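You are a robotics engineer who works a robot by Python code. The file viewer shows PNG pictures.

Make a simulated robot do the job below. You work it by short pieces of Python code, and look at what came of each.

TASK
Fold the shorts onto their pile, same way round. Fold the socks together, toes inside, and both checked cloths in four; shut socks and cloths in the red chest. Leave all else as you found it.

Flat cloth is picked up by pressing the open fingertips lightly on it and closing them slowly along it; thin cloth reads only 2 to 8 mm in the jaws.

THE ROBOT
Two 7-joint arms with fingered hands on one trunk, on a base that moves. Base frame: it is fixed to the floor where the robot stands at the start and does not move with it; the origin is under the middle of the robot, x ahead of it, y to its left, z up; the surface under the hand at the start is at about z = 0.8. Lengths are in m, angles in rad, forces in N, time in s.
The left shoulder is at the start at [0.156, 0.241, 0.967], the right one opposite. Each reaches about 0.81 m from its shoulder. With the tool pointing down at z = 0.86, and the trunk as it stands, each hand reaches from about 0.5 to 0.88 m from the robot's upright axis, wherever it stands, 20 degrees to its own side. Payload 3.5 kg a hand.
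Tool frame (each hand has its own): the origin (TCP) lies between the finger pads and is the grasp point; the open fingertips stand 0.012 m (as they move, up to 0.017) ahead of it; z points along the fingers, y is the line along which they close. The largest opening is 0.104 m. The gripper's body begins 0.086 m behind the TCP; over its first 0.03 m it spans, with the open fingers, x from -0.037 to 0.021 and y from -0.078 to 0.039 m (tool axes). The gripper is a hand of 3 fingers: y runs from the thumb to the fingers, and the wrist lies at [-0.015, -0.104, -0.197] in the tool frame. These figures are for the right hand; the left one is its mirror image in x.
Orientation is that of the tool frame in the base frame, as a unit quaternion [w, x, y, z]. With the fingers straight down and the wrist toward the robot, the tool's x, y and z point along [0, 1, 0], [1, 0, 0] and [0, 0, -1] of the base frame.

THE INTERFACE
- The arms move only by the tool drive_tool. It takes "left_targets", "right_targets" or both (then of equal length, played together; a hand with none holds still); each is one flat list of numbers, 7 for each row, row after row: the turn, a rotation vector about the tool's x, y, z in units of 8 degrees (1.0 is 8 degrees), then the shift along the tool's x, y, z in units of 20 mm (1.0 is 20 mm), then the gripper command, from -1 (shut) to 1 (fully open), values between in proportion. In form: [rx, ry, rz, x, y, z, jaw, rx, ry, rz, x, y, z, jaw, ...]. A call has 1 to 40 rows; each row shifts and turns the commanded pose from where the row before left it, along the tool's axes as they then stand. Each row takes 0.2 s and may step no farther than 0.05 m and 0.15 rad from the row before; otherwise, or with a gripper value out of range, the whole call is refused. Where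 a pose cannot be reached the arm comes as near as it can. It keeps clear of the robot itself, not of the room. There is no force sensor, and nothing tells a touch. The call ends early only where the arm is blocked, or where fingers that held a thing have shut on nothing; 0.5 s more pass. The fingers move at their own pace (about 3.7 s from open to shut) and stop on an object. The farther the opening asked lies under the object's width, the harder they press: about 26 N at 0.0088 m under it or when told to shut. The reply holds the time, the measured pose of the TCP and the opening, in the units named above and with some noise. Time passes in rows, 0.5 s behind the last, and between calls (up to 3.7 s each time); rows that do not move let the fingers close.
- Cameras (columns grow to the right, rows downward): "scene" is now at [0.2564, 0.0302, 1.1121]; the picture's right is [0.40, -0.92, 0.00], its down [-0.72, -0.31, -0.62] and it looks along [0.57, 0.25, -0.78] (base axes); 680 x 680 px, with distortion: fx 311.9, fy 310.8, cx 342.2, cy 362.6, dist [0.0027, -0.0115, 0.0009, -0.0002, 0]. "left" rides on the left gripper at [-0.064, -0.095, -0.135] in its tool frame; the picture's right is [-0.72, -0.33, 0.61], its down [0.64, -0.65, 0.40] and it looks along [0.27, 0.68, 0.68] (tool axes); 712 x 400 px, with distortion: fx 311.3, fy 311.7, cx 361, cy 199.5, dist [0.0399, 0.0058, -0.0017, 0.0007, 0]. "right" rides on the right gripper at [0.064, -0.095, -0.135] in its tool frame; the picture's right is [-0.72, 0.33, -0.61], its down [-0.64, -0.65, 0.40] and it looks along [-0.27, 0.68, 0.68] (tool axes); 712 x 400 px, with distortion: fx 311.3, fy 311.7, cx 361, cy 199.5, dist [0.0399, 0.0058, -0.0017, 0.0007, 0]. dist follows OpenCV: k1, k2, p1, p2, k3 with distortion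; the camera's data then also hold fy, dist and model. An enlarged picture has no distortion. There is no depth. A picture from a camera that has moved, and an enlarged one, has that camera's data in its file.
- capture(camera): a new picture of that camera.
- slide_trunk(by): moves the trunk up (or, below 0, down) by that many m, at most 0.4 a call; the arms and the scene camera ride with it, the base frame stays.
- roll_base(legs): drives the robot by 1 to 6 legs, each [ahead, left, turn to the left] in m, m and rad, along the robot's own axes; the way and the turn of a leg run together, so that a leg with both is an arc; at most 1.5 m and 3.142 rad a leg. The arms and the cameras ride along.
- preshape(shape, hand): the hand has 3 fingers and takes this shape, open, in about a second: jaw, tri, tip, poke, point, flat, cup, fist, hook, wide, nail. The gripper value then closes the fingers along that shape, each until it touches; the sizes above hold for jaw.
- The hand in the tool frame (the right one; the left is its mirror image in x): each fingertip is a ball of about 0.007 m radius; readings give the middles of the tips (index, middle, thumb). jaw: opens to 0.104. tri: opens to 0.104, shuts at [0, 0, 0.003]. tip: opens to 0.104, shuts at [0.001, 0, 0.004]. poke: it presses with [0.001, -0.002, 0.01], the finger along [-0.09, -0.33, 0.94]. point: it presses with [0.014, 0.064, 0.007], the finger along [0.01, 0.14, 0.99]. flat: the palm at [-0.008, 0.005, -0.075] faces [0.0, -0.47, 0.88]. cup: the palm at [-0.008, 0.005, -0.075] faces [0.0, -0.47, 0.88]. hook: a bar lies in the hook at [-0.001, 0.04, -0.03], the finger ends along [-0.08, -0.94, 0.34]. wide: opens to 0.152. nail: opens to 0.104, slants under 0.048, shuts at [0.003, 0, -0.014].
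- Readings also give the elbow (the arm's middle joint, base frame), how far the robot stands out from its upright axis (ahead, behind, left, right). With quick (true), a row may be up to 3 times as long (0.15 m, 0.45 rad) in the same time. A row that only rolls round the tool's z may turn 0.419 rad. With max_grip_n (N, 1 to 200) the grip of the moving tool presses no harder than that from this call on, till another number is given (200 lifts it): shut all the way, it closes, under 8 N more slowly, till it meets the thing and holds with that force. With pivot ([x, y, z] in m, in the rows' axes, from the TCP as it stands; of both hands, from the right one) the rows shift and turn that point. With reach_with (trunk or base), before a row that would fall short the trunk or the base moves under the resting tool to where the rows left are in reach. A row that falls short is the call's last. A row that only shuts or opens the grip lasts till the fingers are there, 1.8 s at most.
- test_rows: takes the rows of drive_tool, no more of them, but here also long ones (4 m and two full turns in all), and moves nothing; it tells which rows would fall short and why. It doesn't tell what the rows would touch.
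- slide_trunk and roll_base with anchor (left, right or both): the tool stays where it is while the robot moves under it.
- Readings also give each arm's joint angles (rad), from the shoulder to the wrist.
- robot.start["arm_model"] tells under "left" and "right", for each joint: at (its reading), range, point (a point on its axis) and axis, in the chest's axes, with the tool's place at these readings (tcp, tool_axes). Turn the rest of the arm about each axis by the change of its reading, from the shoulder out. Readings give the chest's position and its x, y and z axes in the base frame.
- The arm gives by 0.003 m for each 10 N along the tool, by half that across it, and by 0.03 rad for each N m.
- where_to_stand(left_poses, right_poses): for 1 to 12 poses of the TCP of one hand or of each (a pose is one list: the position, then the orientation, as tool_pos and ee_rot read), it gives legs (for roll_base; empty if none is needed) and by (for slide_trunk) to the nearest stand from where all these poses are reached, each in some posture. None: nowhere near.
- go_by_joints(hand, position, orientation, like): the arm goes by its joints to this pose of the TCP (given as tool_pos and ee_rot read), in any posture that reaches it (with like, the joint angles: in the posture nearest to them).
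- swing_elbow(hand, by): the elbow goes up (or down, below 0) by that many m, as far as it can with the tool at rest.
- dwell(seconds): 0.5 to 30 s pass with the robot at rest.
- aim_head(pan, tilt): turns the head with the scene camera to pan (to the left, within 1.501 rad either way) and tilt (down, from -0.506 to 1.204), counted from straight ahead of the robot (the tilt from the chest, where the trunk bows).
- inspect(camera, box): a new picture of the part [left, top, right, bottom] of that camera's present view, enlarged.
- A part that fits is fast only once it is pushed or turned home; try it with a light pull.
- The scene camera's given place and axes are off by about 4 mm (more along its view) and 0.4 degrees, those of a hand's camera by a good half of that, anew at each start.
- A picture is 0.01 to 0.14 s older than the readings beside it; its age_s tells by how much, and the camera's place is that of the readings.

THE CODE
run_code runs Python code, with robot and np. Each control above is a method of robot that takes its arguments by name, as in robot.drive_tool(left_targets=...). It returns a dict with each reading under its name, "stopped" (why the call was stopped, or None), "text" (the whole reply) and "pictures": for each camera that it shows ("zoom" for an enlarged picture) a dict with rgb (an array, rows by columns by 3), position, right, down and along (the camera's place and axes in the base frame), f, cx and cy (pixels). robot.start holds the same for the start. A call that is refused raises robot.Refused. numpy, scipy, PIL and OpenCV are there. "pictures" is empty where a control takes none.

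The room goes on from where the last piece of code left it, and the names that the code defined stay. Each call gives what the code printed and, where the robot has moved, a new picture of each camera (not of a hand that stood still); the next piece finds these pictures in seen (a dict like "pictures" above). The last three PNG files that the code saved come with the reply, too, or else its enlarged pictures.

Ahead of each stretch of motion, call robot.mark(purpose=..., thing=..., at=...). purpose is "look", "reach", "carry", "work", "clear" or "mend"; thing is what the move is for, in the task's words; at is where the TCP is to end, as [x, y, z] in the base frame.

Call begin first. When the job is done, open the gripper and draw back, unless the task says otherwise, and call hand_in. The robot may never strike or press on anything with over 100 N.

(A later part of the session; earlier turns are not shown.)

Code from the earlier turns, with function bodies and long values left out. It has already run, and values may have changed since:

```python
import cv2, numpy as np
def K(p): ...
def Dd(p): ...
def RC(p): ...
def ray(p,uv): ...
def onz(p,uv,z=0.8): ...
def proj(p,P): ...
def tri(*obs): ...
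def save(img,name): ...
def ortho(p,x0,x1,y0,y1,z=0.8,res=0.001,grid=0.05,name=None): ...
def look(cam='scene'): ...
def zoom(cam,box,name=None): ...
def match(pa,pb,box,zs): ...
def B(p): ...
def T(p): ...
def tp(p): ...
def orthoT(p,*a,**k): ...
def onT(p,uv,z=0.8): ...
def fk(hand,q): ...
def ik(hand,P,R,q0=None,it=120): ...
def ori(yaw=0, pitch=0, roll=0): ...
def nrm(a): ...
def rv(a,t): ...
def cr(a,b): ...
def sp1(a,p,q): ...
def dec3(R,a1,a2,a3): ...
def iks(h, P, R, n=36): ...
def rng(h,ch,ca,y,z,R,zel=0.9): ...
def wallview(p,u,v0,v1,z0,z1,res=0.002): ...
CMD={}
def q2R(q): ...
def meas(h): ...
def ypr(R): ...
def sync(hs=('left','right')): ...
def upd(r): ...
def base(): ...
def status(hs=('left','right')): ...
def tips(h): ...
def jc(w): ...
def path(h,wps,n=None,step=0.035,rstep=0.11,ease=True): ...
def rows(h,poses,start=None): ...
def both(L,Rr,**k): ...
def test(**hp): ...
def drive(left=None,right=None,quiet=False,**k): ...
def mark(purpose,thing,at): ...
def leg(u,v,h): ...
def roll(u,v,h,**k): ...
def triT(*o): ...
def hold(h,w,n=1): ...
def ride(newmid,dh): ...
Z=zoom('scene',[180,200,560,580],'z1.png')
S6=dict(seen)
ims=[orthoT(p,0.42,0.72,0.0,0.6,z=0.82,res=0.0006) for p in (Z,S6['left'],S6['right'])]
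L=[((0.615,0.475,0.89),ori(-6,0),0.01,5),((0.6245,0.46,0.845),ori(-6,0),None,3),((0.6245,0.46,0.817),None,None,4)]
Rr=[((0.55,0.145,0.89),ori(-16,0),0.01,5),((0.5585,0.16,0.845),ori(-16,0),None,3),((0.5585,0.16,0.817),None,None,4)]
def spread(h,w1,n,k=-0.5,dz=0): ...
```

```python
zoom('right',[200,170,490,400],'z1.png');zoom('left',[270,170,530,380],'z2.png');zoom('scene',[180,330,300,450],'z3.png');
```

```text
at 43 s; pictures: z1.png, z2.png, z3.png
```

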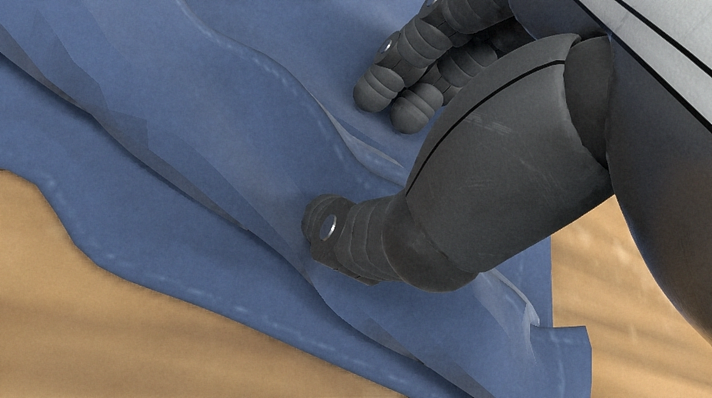

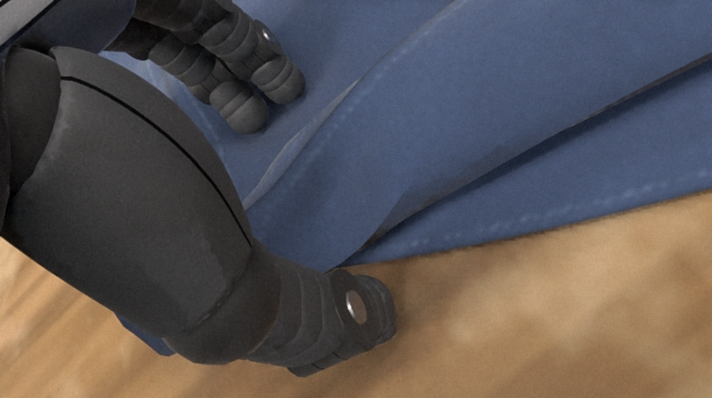

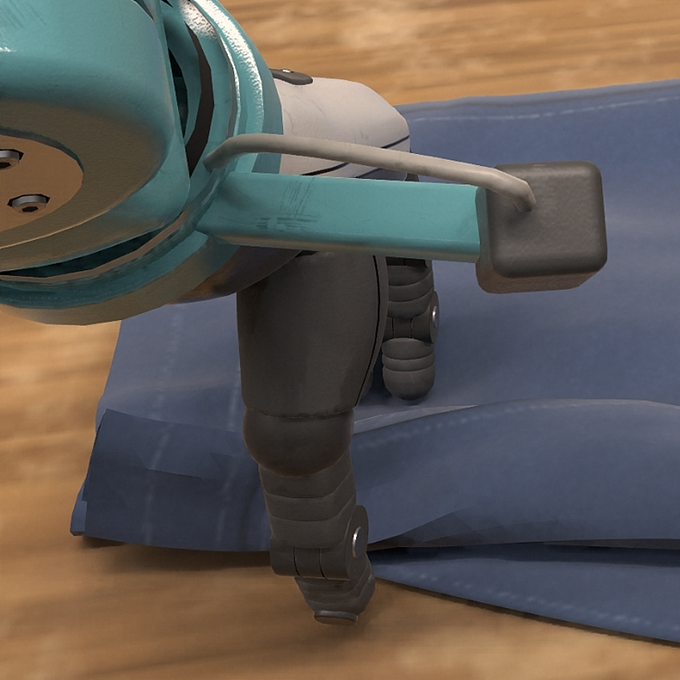

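```python
S7={c:look(c) for c in('scene','left','right')}
Zs=zoom('scene',[180,200,560,580])
ims=[orthoT(p,0.44,0.68,0.0,0.6,z=0.825,res=0.0006) for p in (Zs,S7['left'],S7['right'])]
save(np.vstack(ims),'o1.png');print(tips('left'),tips('right'))
```

```text
[[0.6362 0.453  0.8133]
 [0.6384 0.4702 0.8128]
 [0.5611 0.4667 0.814 ]] [[0.5698 0.1642 0.8131]
 [0.5668 0.1466 0.8135]
 [0.496  0.1788 0.8136]]
at 43 s; pictures: o1.png
```

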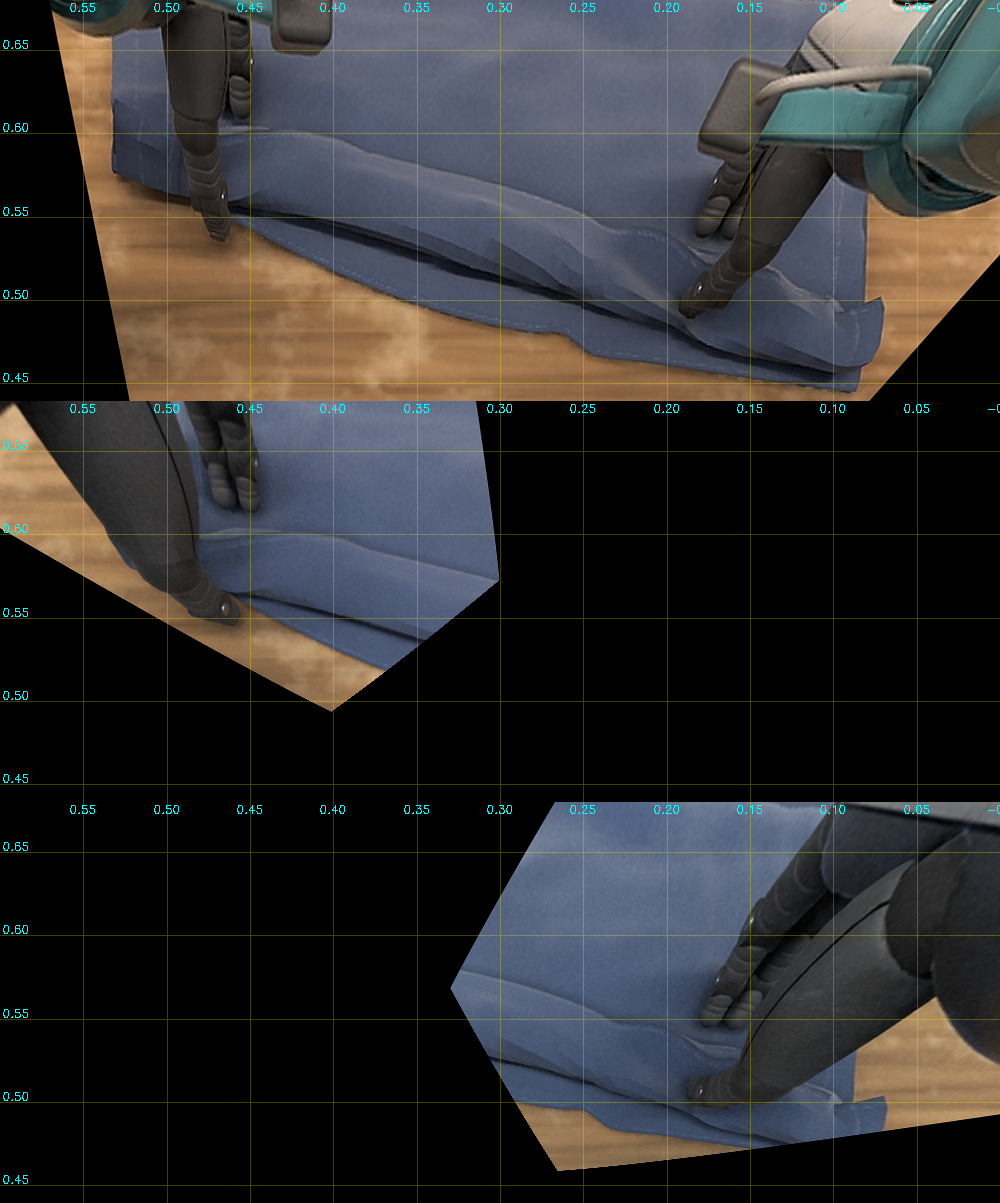

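```python
def fpose(F,R,w):
    return (np.array(F)-R@np.array([0,w/2+0.007 if w>0 else 0.004,0.004]),R,w)
def scoop(F0,F1,yaw):
    out=[];n=12
    for i in range(1,n+1):
        s=i/n;w=max(0.06-0.005*i,0);w=0 if w<0.012 else w
        F=np.array(F0)+(np.array(F1)-F0)*min(1,s*1.15);F[2]=F0[2]+(F1[2]-F0[2])*min(1,i/2)
        p,R,_=fpose(F,ori(yaw,-30*min(1,i/5)),max(0.06-0.005*i,1e-4) if i<n else 0);out.append((p,R,w))
    return out+[out[-1]]*2
Lp=scoop(np.array([0.6373,0.4616,0.813]),np.array([0.590,0.463,0.8148]),-6)
Rp=scoop(np.array([0.5683,0.1554,0.8133]),np.array([0.519,0.166,0.8148]),-16)
mark('mend','shorts',Rp[-1][0])
r=drive(left=Lp,right=Rp)
print(tips('left'),tips('right'))
zoom('right',[240,180,440,340],'z1.png');zoom('left',[290,180,490,340],'z2.png');
```

```text
left p [0.5876 0.464  0.8203] ypr [ -5.8 -30.1   0. ] w 0.0 cmd-meas mm [ 1.  -0.9 -0. ] elbow [0.4382 0.7059 1.013 ] q [2.115, 0.309, -1.557, 1.316, 1.6, -1.597, 0.955]
right p [0.5176 0.1673 0.8205] ypr [-16.  -30.   -0.1] w 0.0 cmd-meas mm [ 0.  -0.9 -0.2] elbow [ 0.3229 -0.045   1.015 ] q [2.187, 0.86, -1.621, 1.785, -1.515, 1.609, -1.991]
base [-0.0252  0.423  -2.6451] chest [0.1129 0.4165 0.9748] t 46.3 stopped None
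[[0.5873 0.4576 0.8138]
 [0.5891 0.476  0.814 ]
 [0.5759 0.4652 0.8226]] [[0.5203 0.1739 0.8143]
 [0.515  0.1568 0.8142]
 [0.5079 0.1678 0.8194]]
at 47 s; pictures: scene, right, left, z1.png, z2.png
```

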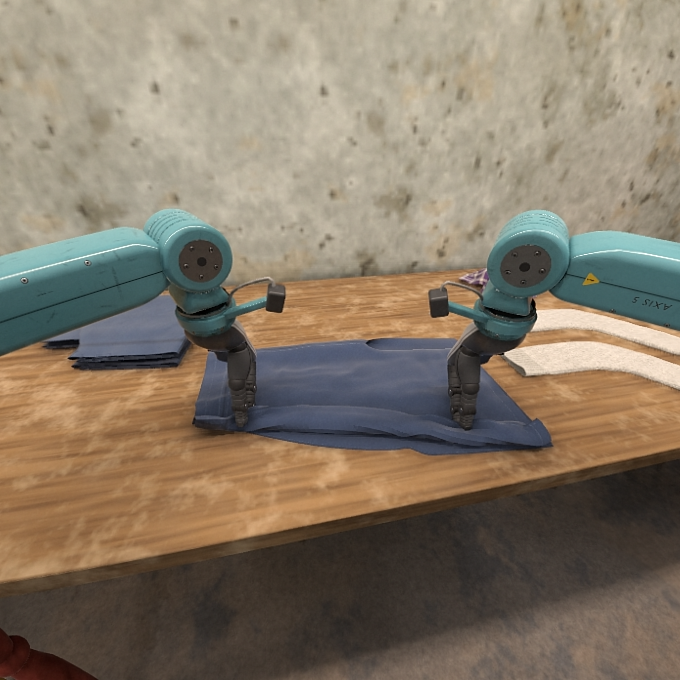

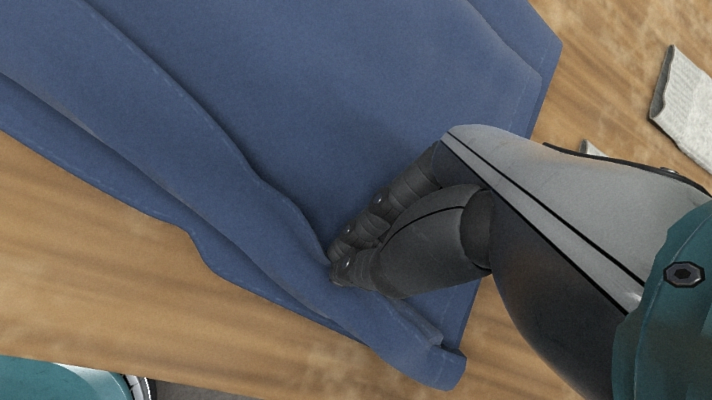

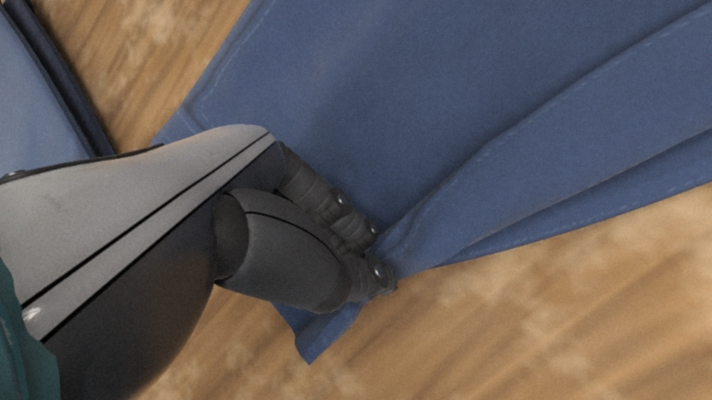

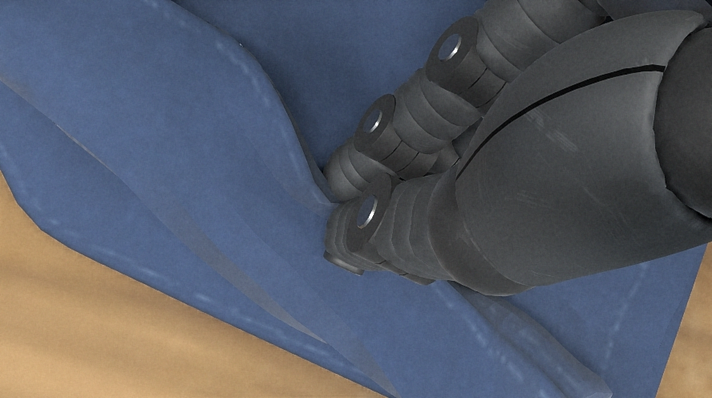

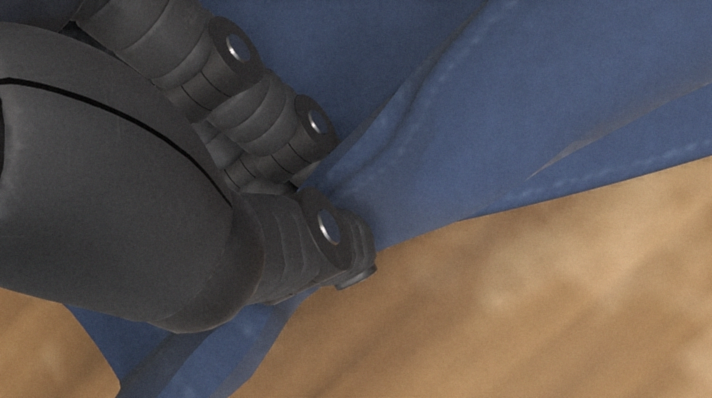

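```python
mark('mend','shorts',[0.535,0.165,0.89])
L=[((0.586,0.463,0.85),ori(-6,-20),None,3),((0.603,0.463,0.885),ori(-6,0),None,3)]
Rr=[((0.516,0.166,0.85),ori(-14,-20),None,3),((0.535,0.165,0.89),ori(-12,0),None,3)]
r=drive(**both(L,Rr))
zoom('scene',[180,200,560,580],'z1.png');
```

```text
left p [0.6027 0.4639 0.8849] ypr [-5.9 -0.1  0.1] w 0.0 cmd-meas mm [ 0.3 -0.9  0.1] elbow [0.4172 0.7546 1.051 ] q [2.265, 0.473, -1.567, 1.775, 1.253, -1.454, 1.271]
right p [0.535  0.1658 0.8907] ypr [-11.9  -0.2   0. ] w 0.0 cmd-meas mm [ 0.  -0.8 -0.7] elbow [ 0.29   -0.0643  1.04  ] q [2.346, 0.967, -1.583, 2.124, -1.845, 1.548, -1.838]
base [-0.0252  0.423  -2.6451] chest [0.1132 0.4165 0.9744] t 49.3 stopped None
at 50 s; pictures: scene, right, left, z1.png
```

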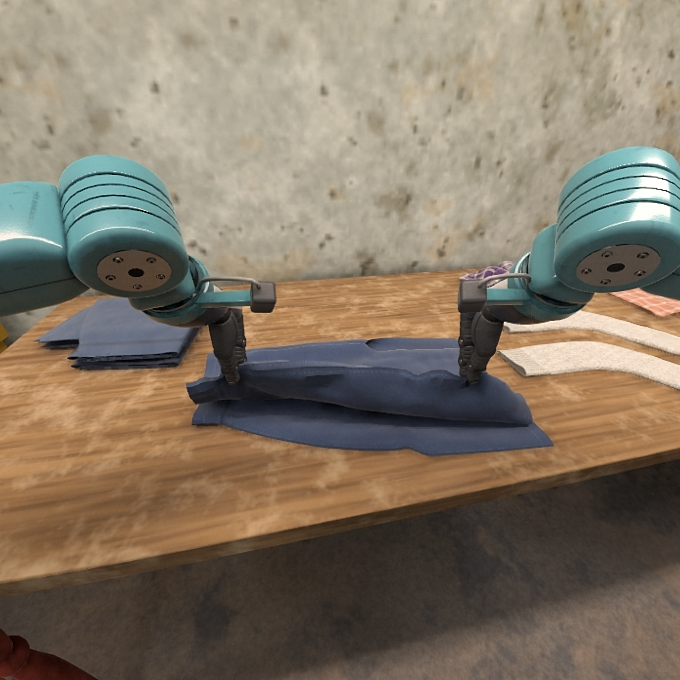

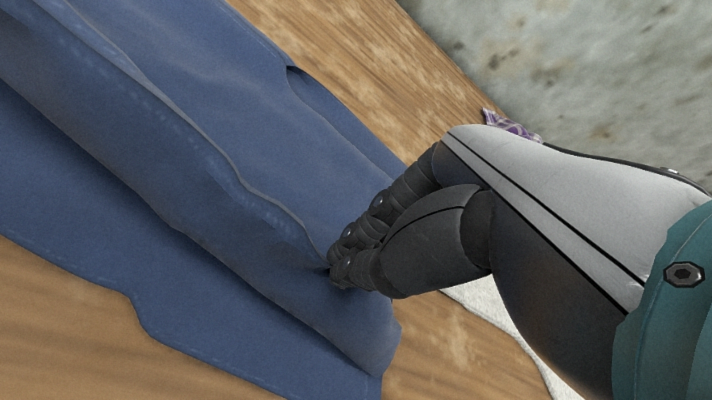

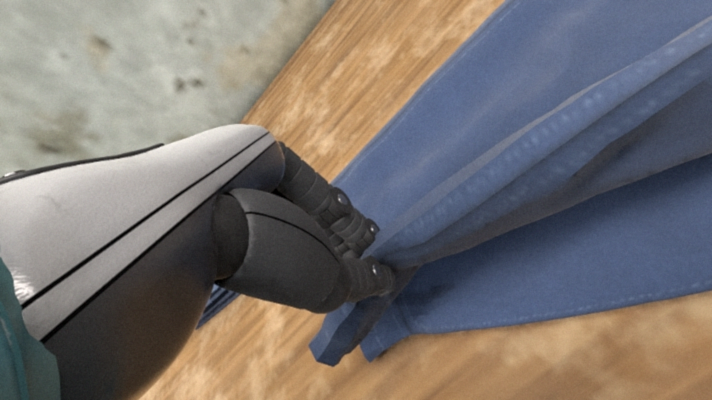

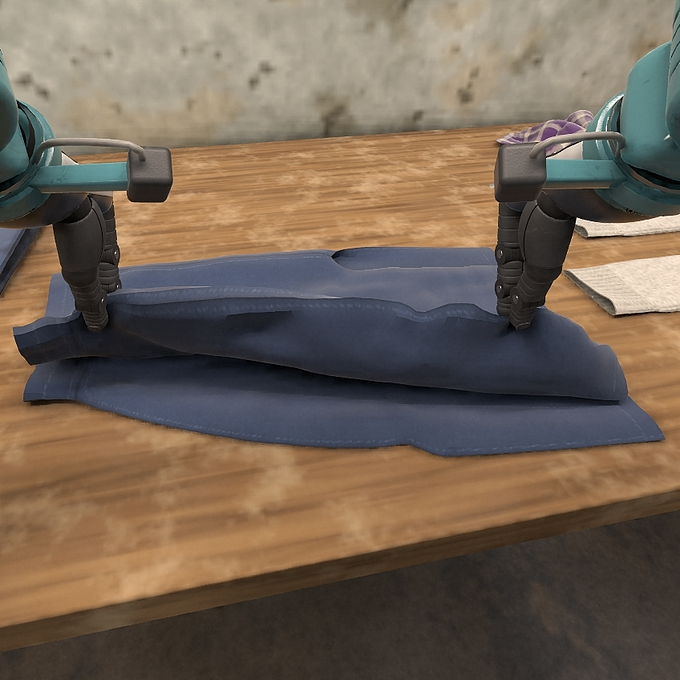

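```python
def arc(uc,r,v,degs,R,zc=0.805): return [((uc-r*np.cos(np.radians(d)),v,zc+r*np.sin(np.radians(d))),Rk,None) for d,Rk in zip(degs,R)]
mark('mend','shorts',[0.78,0.165,1.09])
L=arc(0.785,0.208,0.465,(45,68,90),(ori(-3,10),ori(0,20),ori(0,25)))
Rr=arc(0.78,0.29,0.163,(42,66,90),(ori(-6,10),ori(-2,20),ori(0,25)))
L=[w+(4,) for w in L];Rr=[w+(4,) for w in Rr]
r=drive(**both(L,Rr))
zoom('scene',[150,130,560,540],'z1.png');
```

```text
left p [0.7852 0.4662 1.0122] ypr [ 0.2 24.7  0.1] w 0.0 cmd-meas mm [-0.2 -1.2  0.8] elbow [0.4253 0.6801 1.076 ] q [2.335, 0.218, -1.583, 1.072, 0.976, -1.159, 1.025]
right p [0.78   0.1639 1.0945] ypr [-0.1 24.9 -0.2] w 0.0 cmd-meas mm [ 0.  -0.9  0.5] elbow [0.3719 0.065  1.095 ] q [2.416, 0.424, -1.457, 0.878, -1.895, 1.079, -2.674]
base [-0.0252  0.423  -2.6451] chest [0.1135 0.4165 0.9739] t 53.6 stopped None
at 54 s; pictures: scene, right, left, z1.png
```

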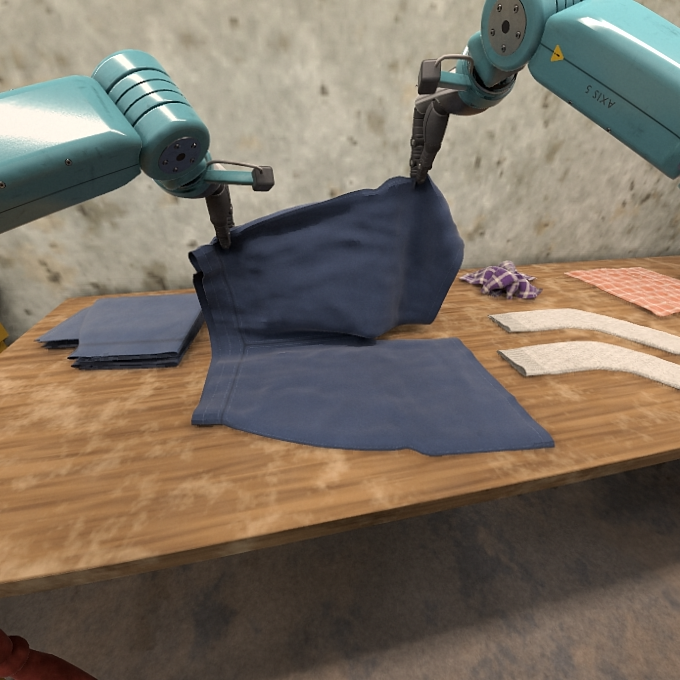

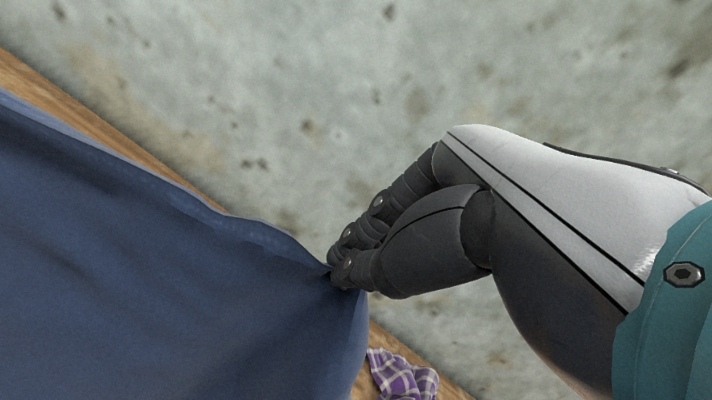

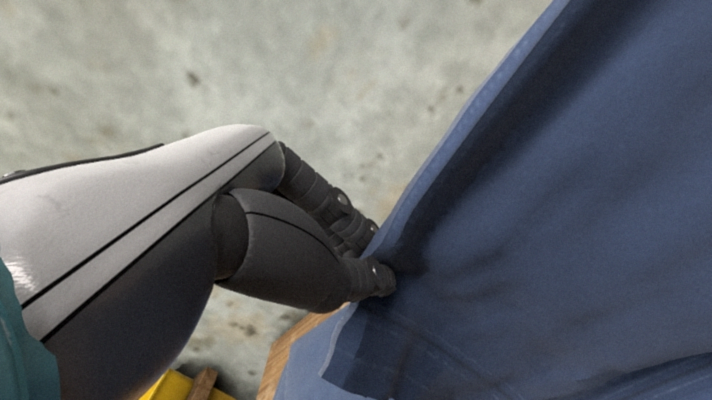

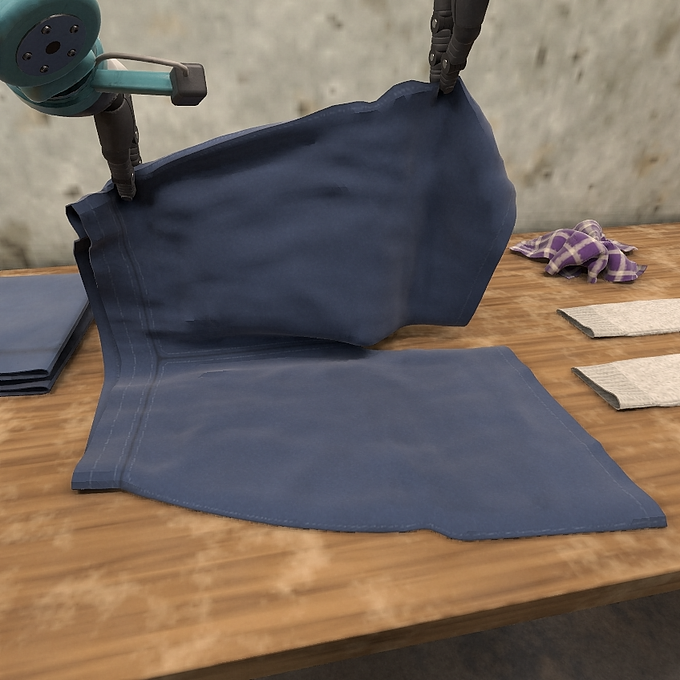

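```python
mark('work','shorts',[0.515,0.165,0.90])
L=arc(0.783,0.2,0.466,(66,44,22),(ori(-3,30),ori(-6,35),ori(-8,35)))
Rr=arc(0.778,0.283,0.163,(66,43,20),(ori(-15,30),ori(-25,33),ori(-25,28)))
L=[w+(3,) for w in L];Rr=[w+(3,) for w in Rr]
hp=both(L,Rr)
t=robot.test_rows(**{h+'_targets':rows(h,p) for h,p in hp.items()})['text'];print(t)
if t.startswith('every'):
    r=drive(**hp)
    zoom('scene',[180,200,560,580],'z1.png');
```

```text
right hand would fall short: row 12 (row 12: joint 4 at its end (1 is at the shoulder); short by 0.005 m and 0.0 rad; the last pose is in reach with the trunk moved by 0.05 m; with reach_with the robot looks for a place from which the rows are in reach)
left fingertips at the last pose, as now bent (base frame): [[0.489, 0.578, 0.878], [0.488, 0.593, 0.879], [0.478, 0.585, 0.872]]
right fingertips at the last pose, as now bent (base frame): [[0.465, 0.276, 0.899], [0.467, 0.26, 0.9], [0.46, 0.269, 0.895]]
at 54 s; pictures: scene
```

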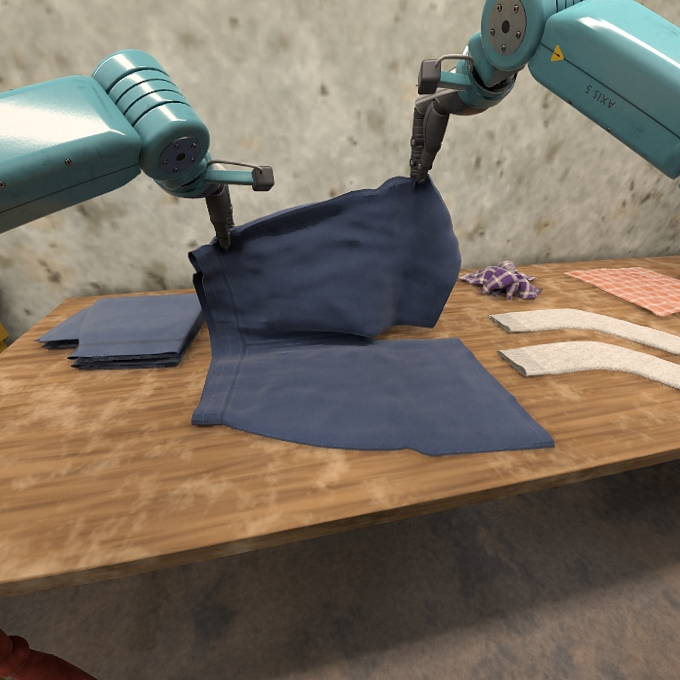

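```python
Rr=arc(0.778,0.283,0.163,(66,43,20),(ori(-15,30),ori(-25,30),ori(-25,18)))
Rr=[w+(3,) for w in Rr]
hp=both(L,Rr)
def ok(hp):
    t=robot.test_rows(**{h+'_targets':rows(h,p[:40]) for h,p in hp.items()})['text']
    if not t.startswith('every'): print(t);return False
    return True
if ok(hp):
    r=drive(**hp)
    zoom('scene',[180,200,560,580],'z1.png');
```

```text
left p [0.5974 0.4665 0.8793] ypr [-7.4 34.9 -0.2] w 0.0 cmd-meas mm [ 0.1 -0.5  0.6] elbow [0.4106 0.7847 1.026 ] q [2.203, 0.578, -1.763, 2.264, 0.431, -1.517, 1.74]
right p [0.5122 0.1641 0.902 ] ypr [-25.   18.2   0.3] w 0.0 cmd-meas mm [-0.1 -1.1 -0.2] elbow [ 0.2982 -0.0548  1.049 ] q [2.379, 0.916, -1.632, 2.419, -2.138, 1.817, -1.377]
base [-0.0252  0.423  -2.6451] chest [0.113  0.4165 0.9747] t 60.9 stopped None
at 61 s; pictures: scene, right, left, z1.png
```

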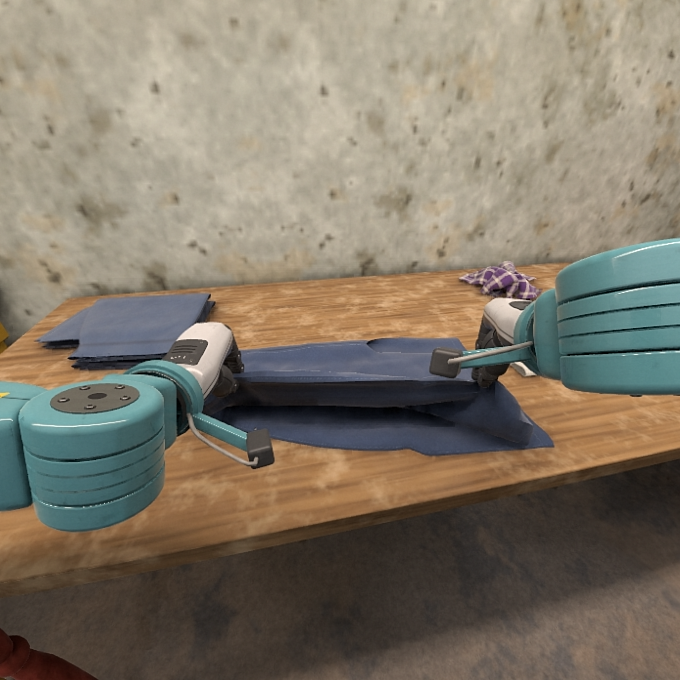

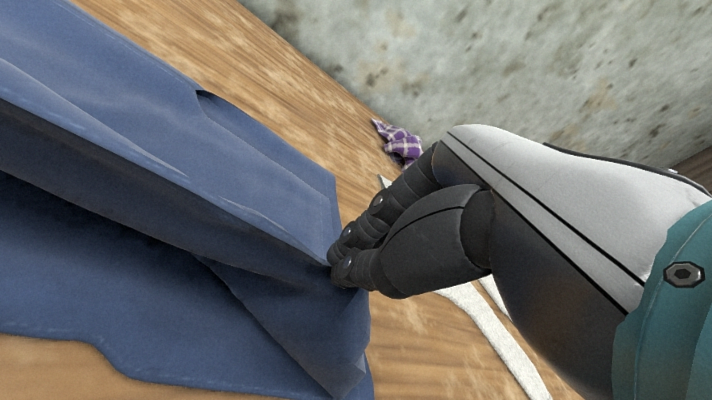

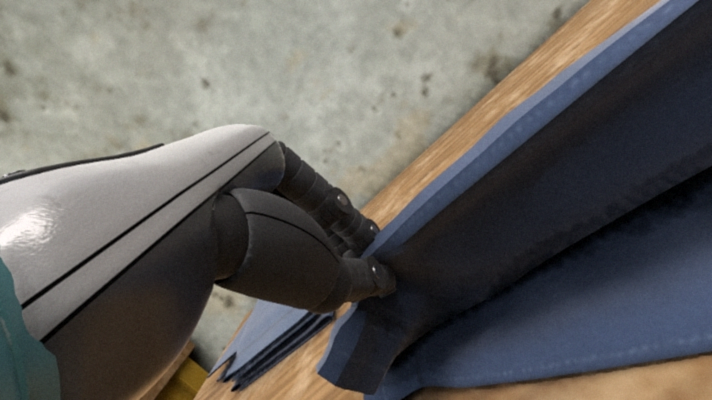

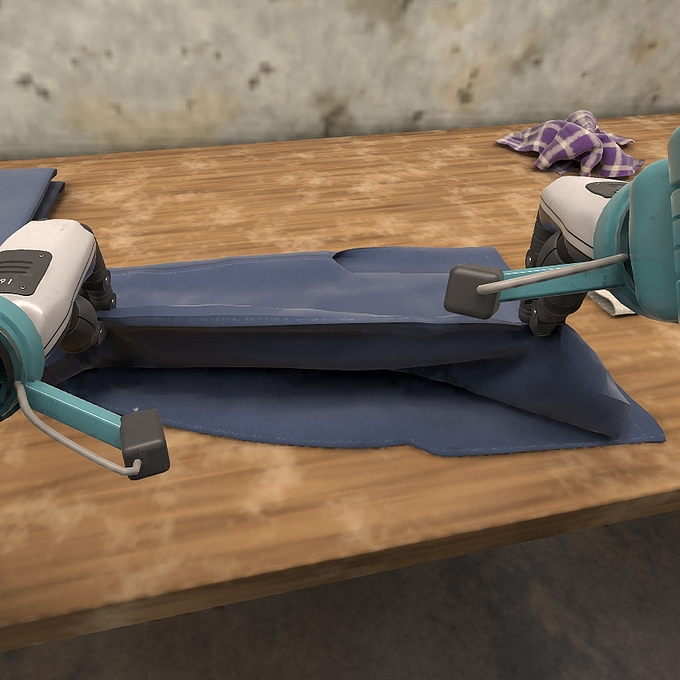

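```python
S8={c:look(c) for c in('scene','left','right')}
Zs=zoom('scene',[180,200,560,580])
ims=[orthoT(p,0.44,0.84,0.0,0.6,z=0.812,res=0.0007) for p in (Zs,S8['right'])]
save(np.vstack(ims),'o1.png');zoom('scene',[330,290,470,430],'z2.png');zoom('right',[230,230,450,400],'z3.png');status()
```

```text
left p [0.5974 0.4665 0.8793] ypr [-7.4 34.9 -0.2] w 0.0 cmd-meas mm [ 0.1 -0.5  0.6] elbow [0.4106 0.7847 1.026 ] q [2.203, 0.578, -1.763, 2.264, 0.431, -1.517, 1.74]
right p [0.5122 0.1641 0.902 ] ypr [-25.   18.2   0.3] w 0.0 cmd-meas mm [-0.1 -1.1 -0.2] elbow [ 0.2982 -0.0548  1.049 ] q [2.379, 0.916, -1.632, 2.419, -2.138, 1.817, -1.377]
base [-0.0252  0.423  -2.6451] chest [0.113  0.4165 0.9747] t 60.9 stopped None
at 61 s; pictures: o1.png, z2.png, z3.png
```

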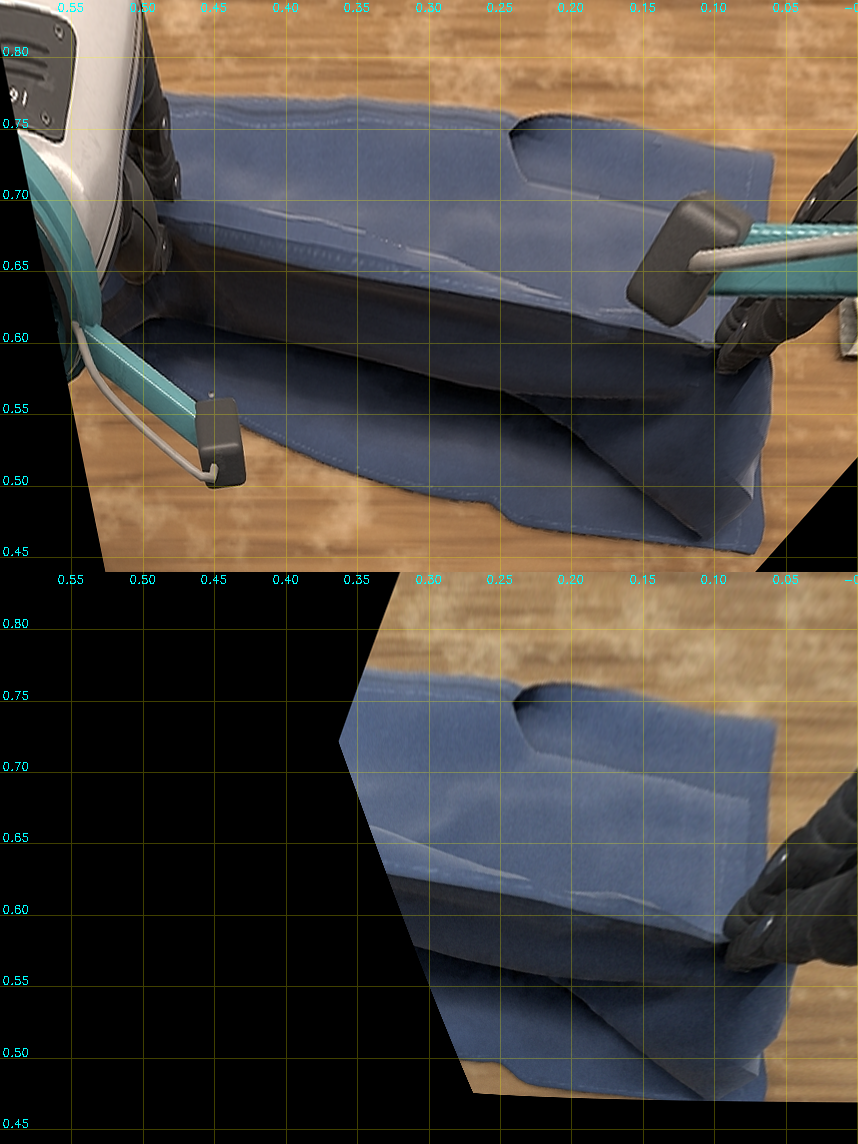

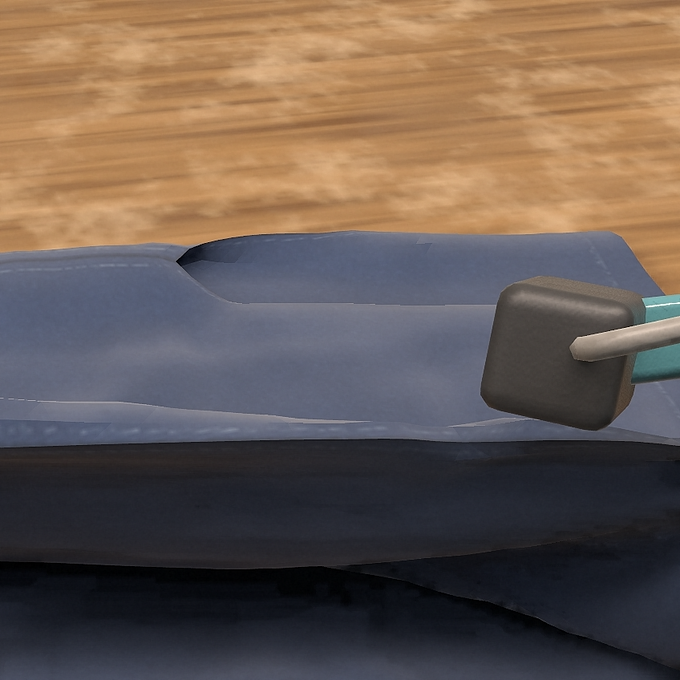

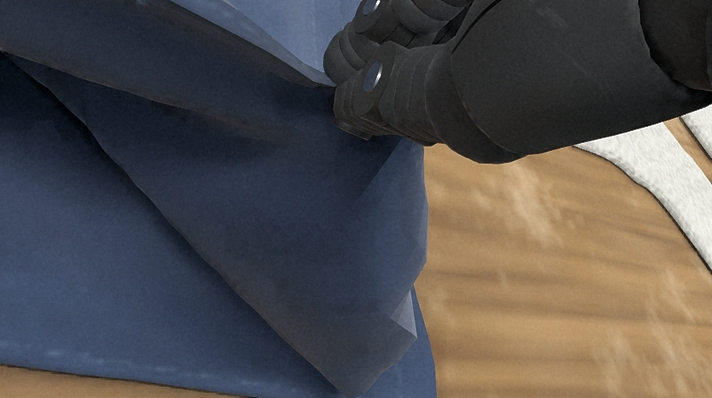

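```python
mark('mend','shorts',[0.79,0.163,1.085])
L=[((0.65,0.466,0.955),ori(-5,30),None,3),((0.73,0.466,1.0),ori(-2,25),None,3),((0.797,0.466,1.005),ori(0,20),None,3)]
Rr=[((0.59,0.163,1.01),ori(-22,22),None,3),((0.70,0.163,1.075),ori(-18,22),None,3),((0.795,0.163,1.087),ori(-15,20),None,3)]
hp=both(L,Rr)
if ok(hp): r=drive(**hp)
zoom('scene',[150,130,560,540],'z1.png');
```

```text
left p [0.797  0.4671 1.0043] ypr [ 0.1 20.1  0.2] w 0.0 cmd-meas mm [ 0.  -1.1  0.7] elbow [0.4269 0.6551 1.072 ] q [2.313, 0.138, -1.552, 0.866, 1.068, -1.15, 0.871]
right p [0.7948 0.1634 1.0869] ypr [-15.  20.   0.] w 0.0 cmd-meas mm [ 0.2 -0.4  0.1] elbow [0.3875 0.1446 1.106 ] q [2.429, 0.154, -1.492, 0.466, -1.993, 1.185, -2.601]
base [-0.0252  0.423  -2.6451] chest [0.113  0.4165 0.975 ] t 64.1 stopped None
at 64 s; pictures: scene, right, left, z1.png
```

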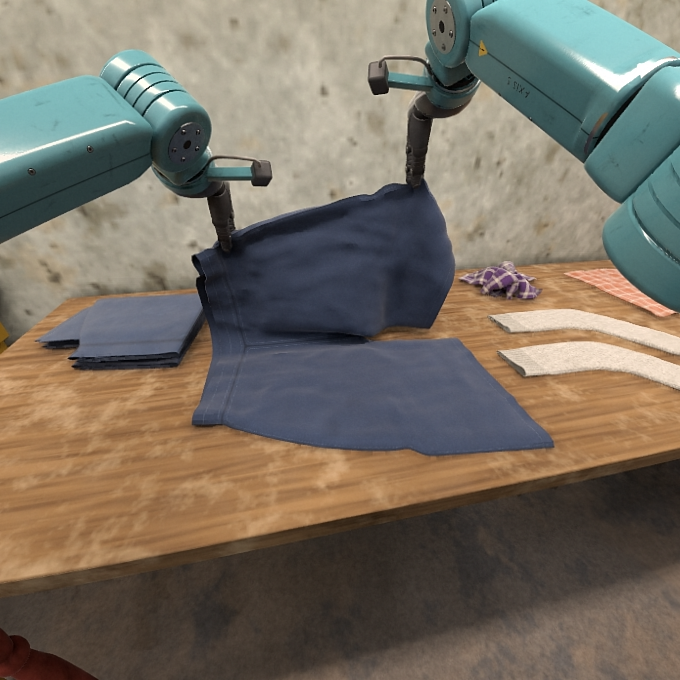

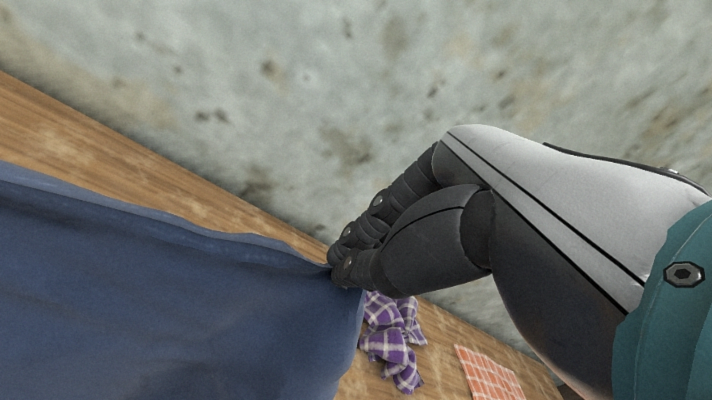

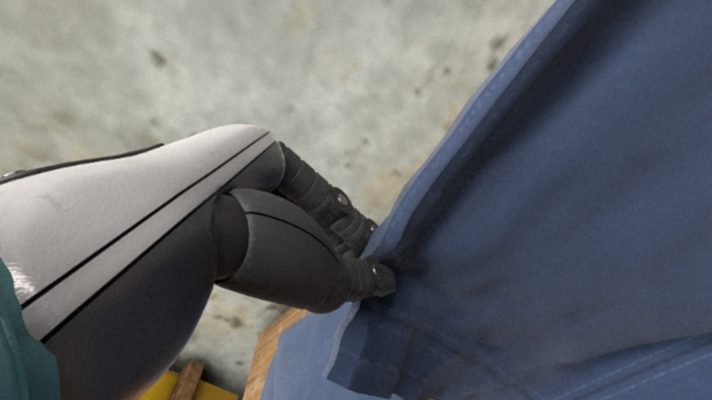

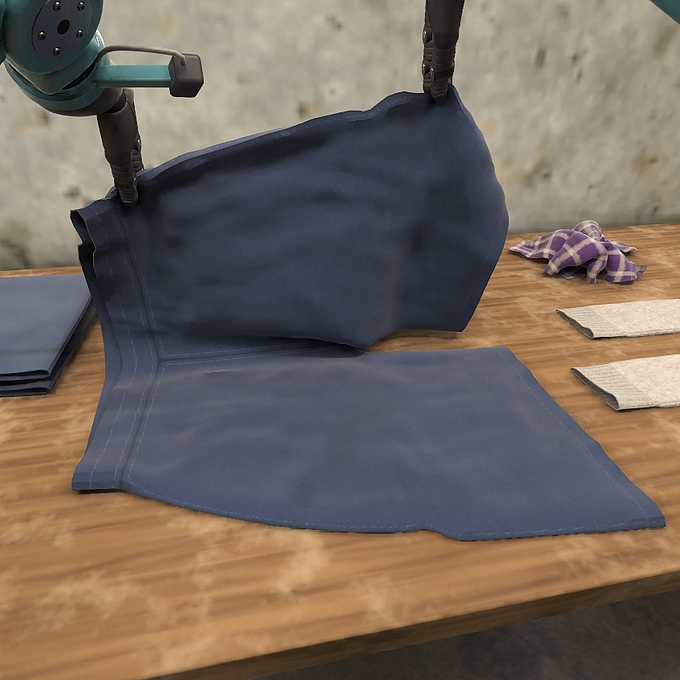

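```python
mark('work','shorts',[0.56,0.163,0.885])
L=[((0.778,0.466,0.982),ori(-2,22),None,3),((0.705,0.466,0.922),ori(-5,30),None,5),((0.635,0.466,0.872),ori(-8,35),None,5)]
Rr=[((0.765,0.163,1.05),ori(-18,22),None,3),((0.665,0.163,0.962),ori(-22,26),None,5),((0.56,0.163,0.885),ori(-22,22),None,5)]
hp=both(L,Rr)
if ok(hp): r=drive(**hp)
Zs=zoom('scene',[180,200,560,580],'z1.png');
ims=[orthoT(p,0.44,0.84,0.0,0.6,z=0.812,res=0.0007) for p in (Zs,look('right'))]
save(np.vstack(ims),'o1.png')
```

```text
left p [0.6347 0.4668 0.872 ] ypr [-7.7 34.7 -0.2] w 0.0 cmd-meas mm [ 0.3 -0.8  0. ] elbow [0.4125 0.7843 1.015 ] q [2.159, 0.578, -1.763, 2.129, 0.398, -1.398, 1.684]
right p [0.5602 0.164  0.8852] ypr [-22.   21.8   0.1] w 0.0 cmd-meas mm [-0.2 -1.  -0.2] elbow [ 0.3081 -0.0519  1.035 ] q [2.306, 0.897, -1.709, 2.316, -2.339, 1.686, -1.447]
base [-0.0252  0.423  -2.6451] chest [0.1128 0.4166 0.9752] t 69.2 stopped None
at 69 s; pictures: scene, right, left, z1.png, o1.png
```

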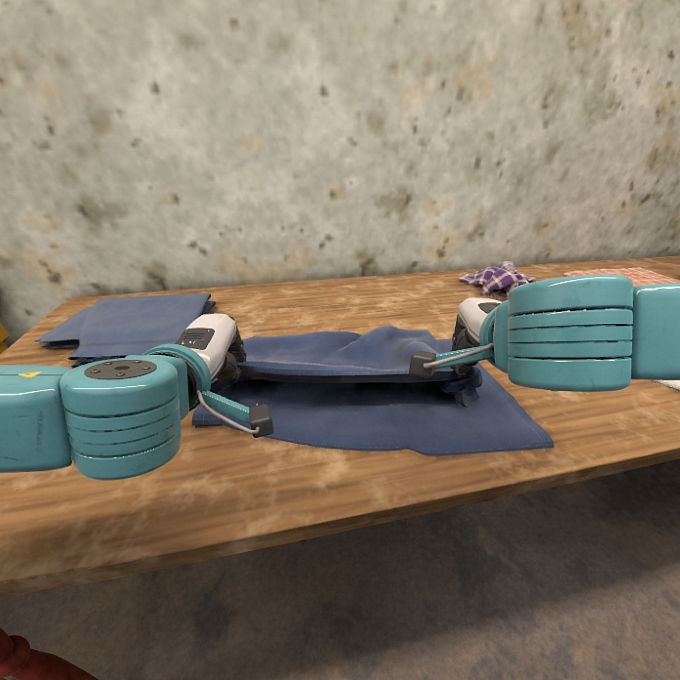

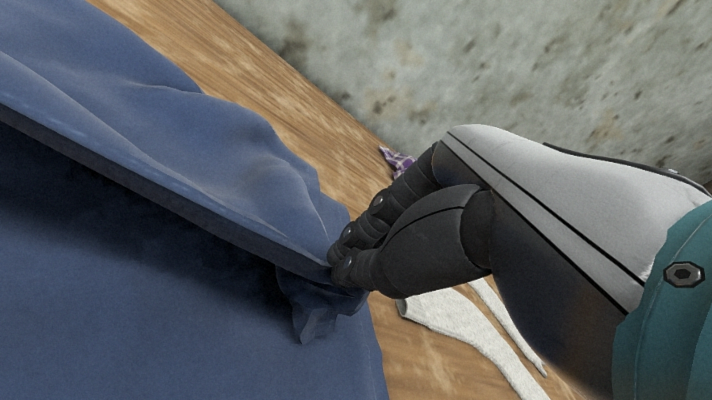

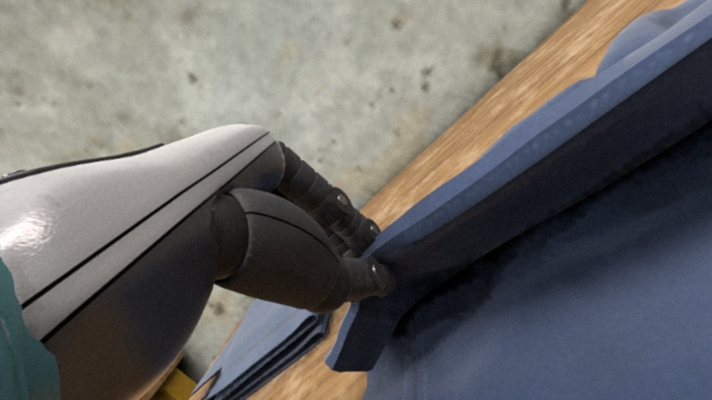

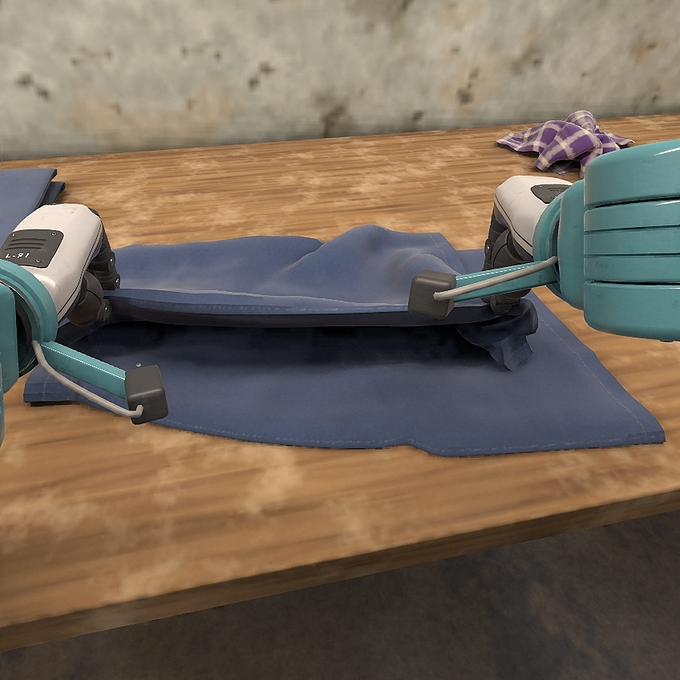

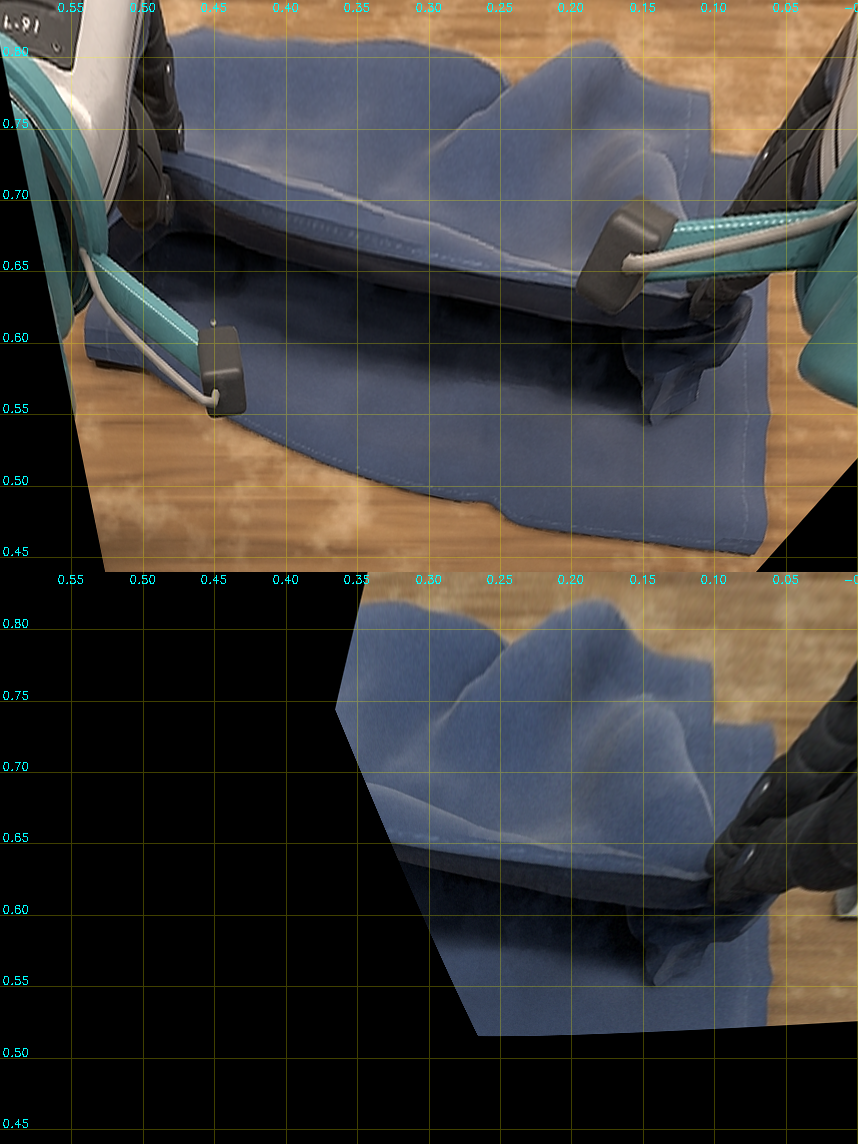

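```python
mark('work','shorts',[0.495,0.16,0.87])
L=[((0.588,0.466,0.86),ori(-8,35),None,6)]
Rr=[((0.497,0.158,0.872),ori(-15,14),None,6)]
hp=both(L,Rr)
if ok(hp): r=drive(**hp)
Zs=zoom('scene',[180,200,560,580],'z1.png');
ims=[orthoT(p,0.44,0.84,0.0,0.6,z=0.812,res=0.0007) for p in (Zs,look('right'))]
save(np.vstack(ims),'o1.png')
```

```text
left p [0.5885 0.4664 0.8601] ypr [-7.6 34.7 -0.2] w 0.0 cmd-meas mm [-0.5 -0.4 -0.1] elbow [0.4143 0.7829 1.012 ] q [2.145, 0.574, -1.778, 2.295, 0.368, -1.552, 1.759]
right p [0.4973 0.1594 0.872 ] ypr [-15.   14.    0.2] w 0.0 cmd-meas mm [-0.3 -1.4  0. ] elbow [ 0.2652 -0.0834  1.026 ] q [2.325, 1.077, -1.644, 2.494, -2.159, 1.62, -1.543]
base [-0.0252  0.423  -2.6451] chest [0.1127 0.4166 0.9756] t 71.4 stopped None
at 71 s; pictures: scene, right, left, z1.png, o1.png
```

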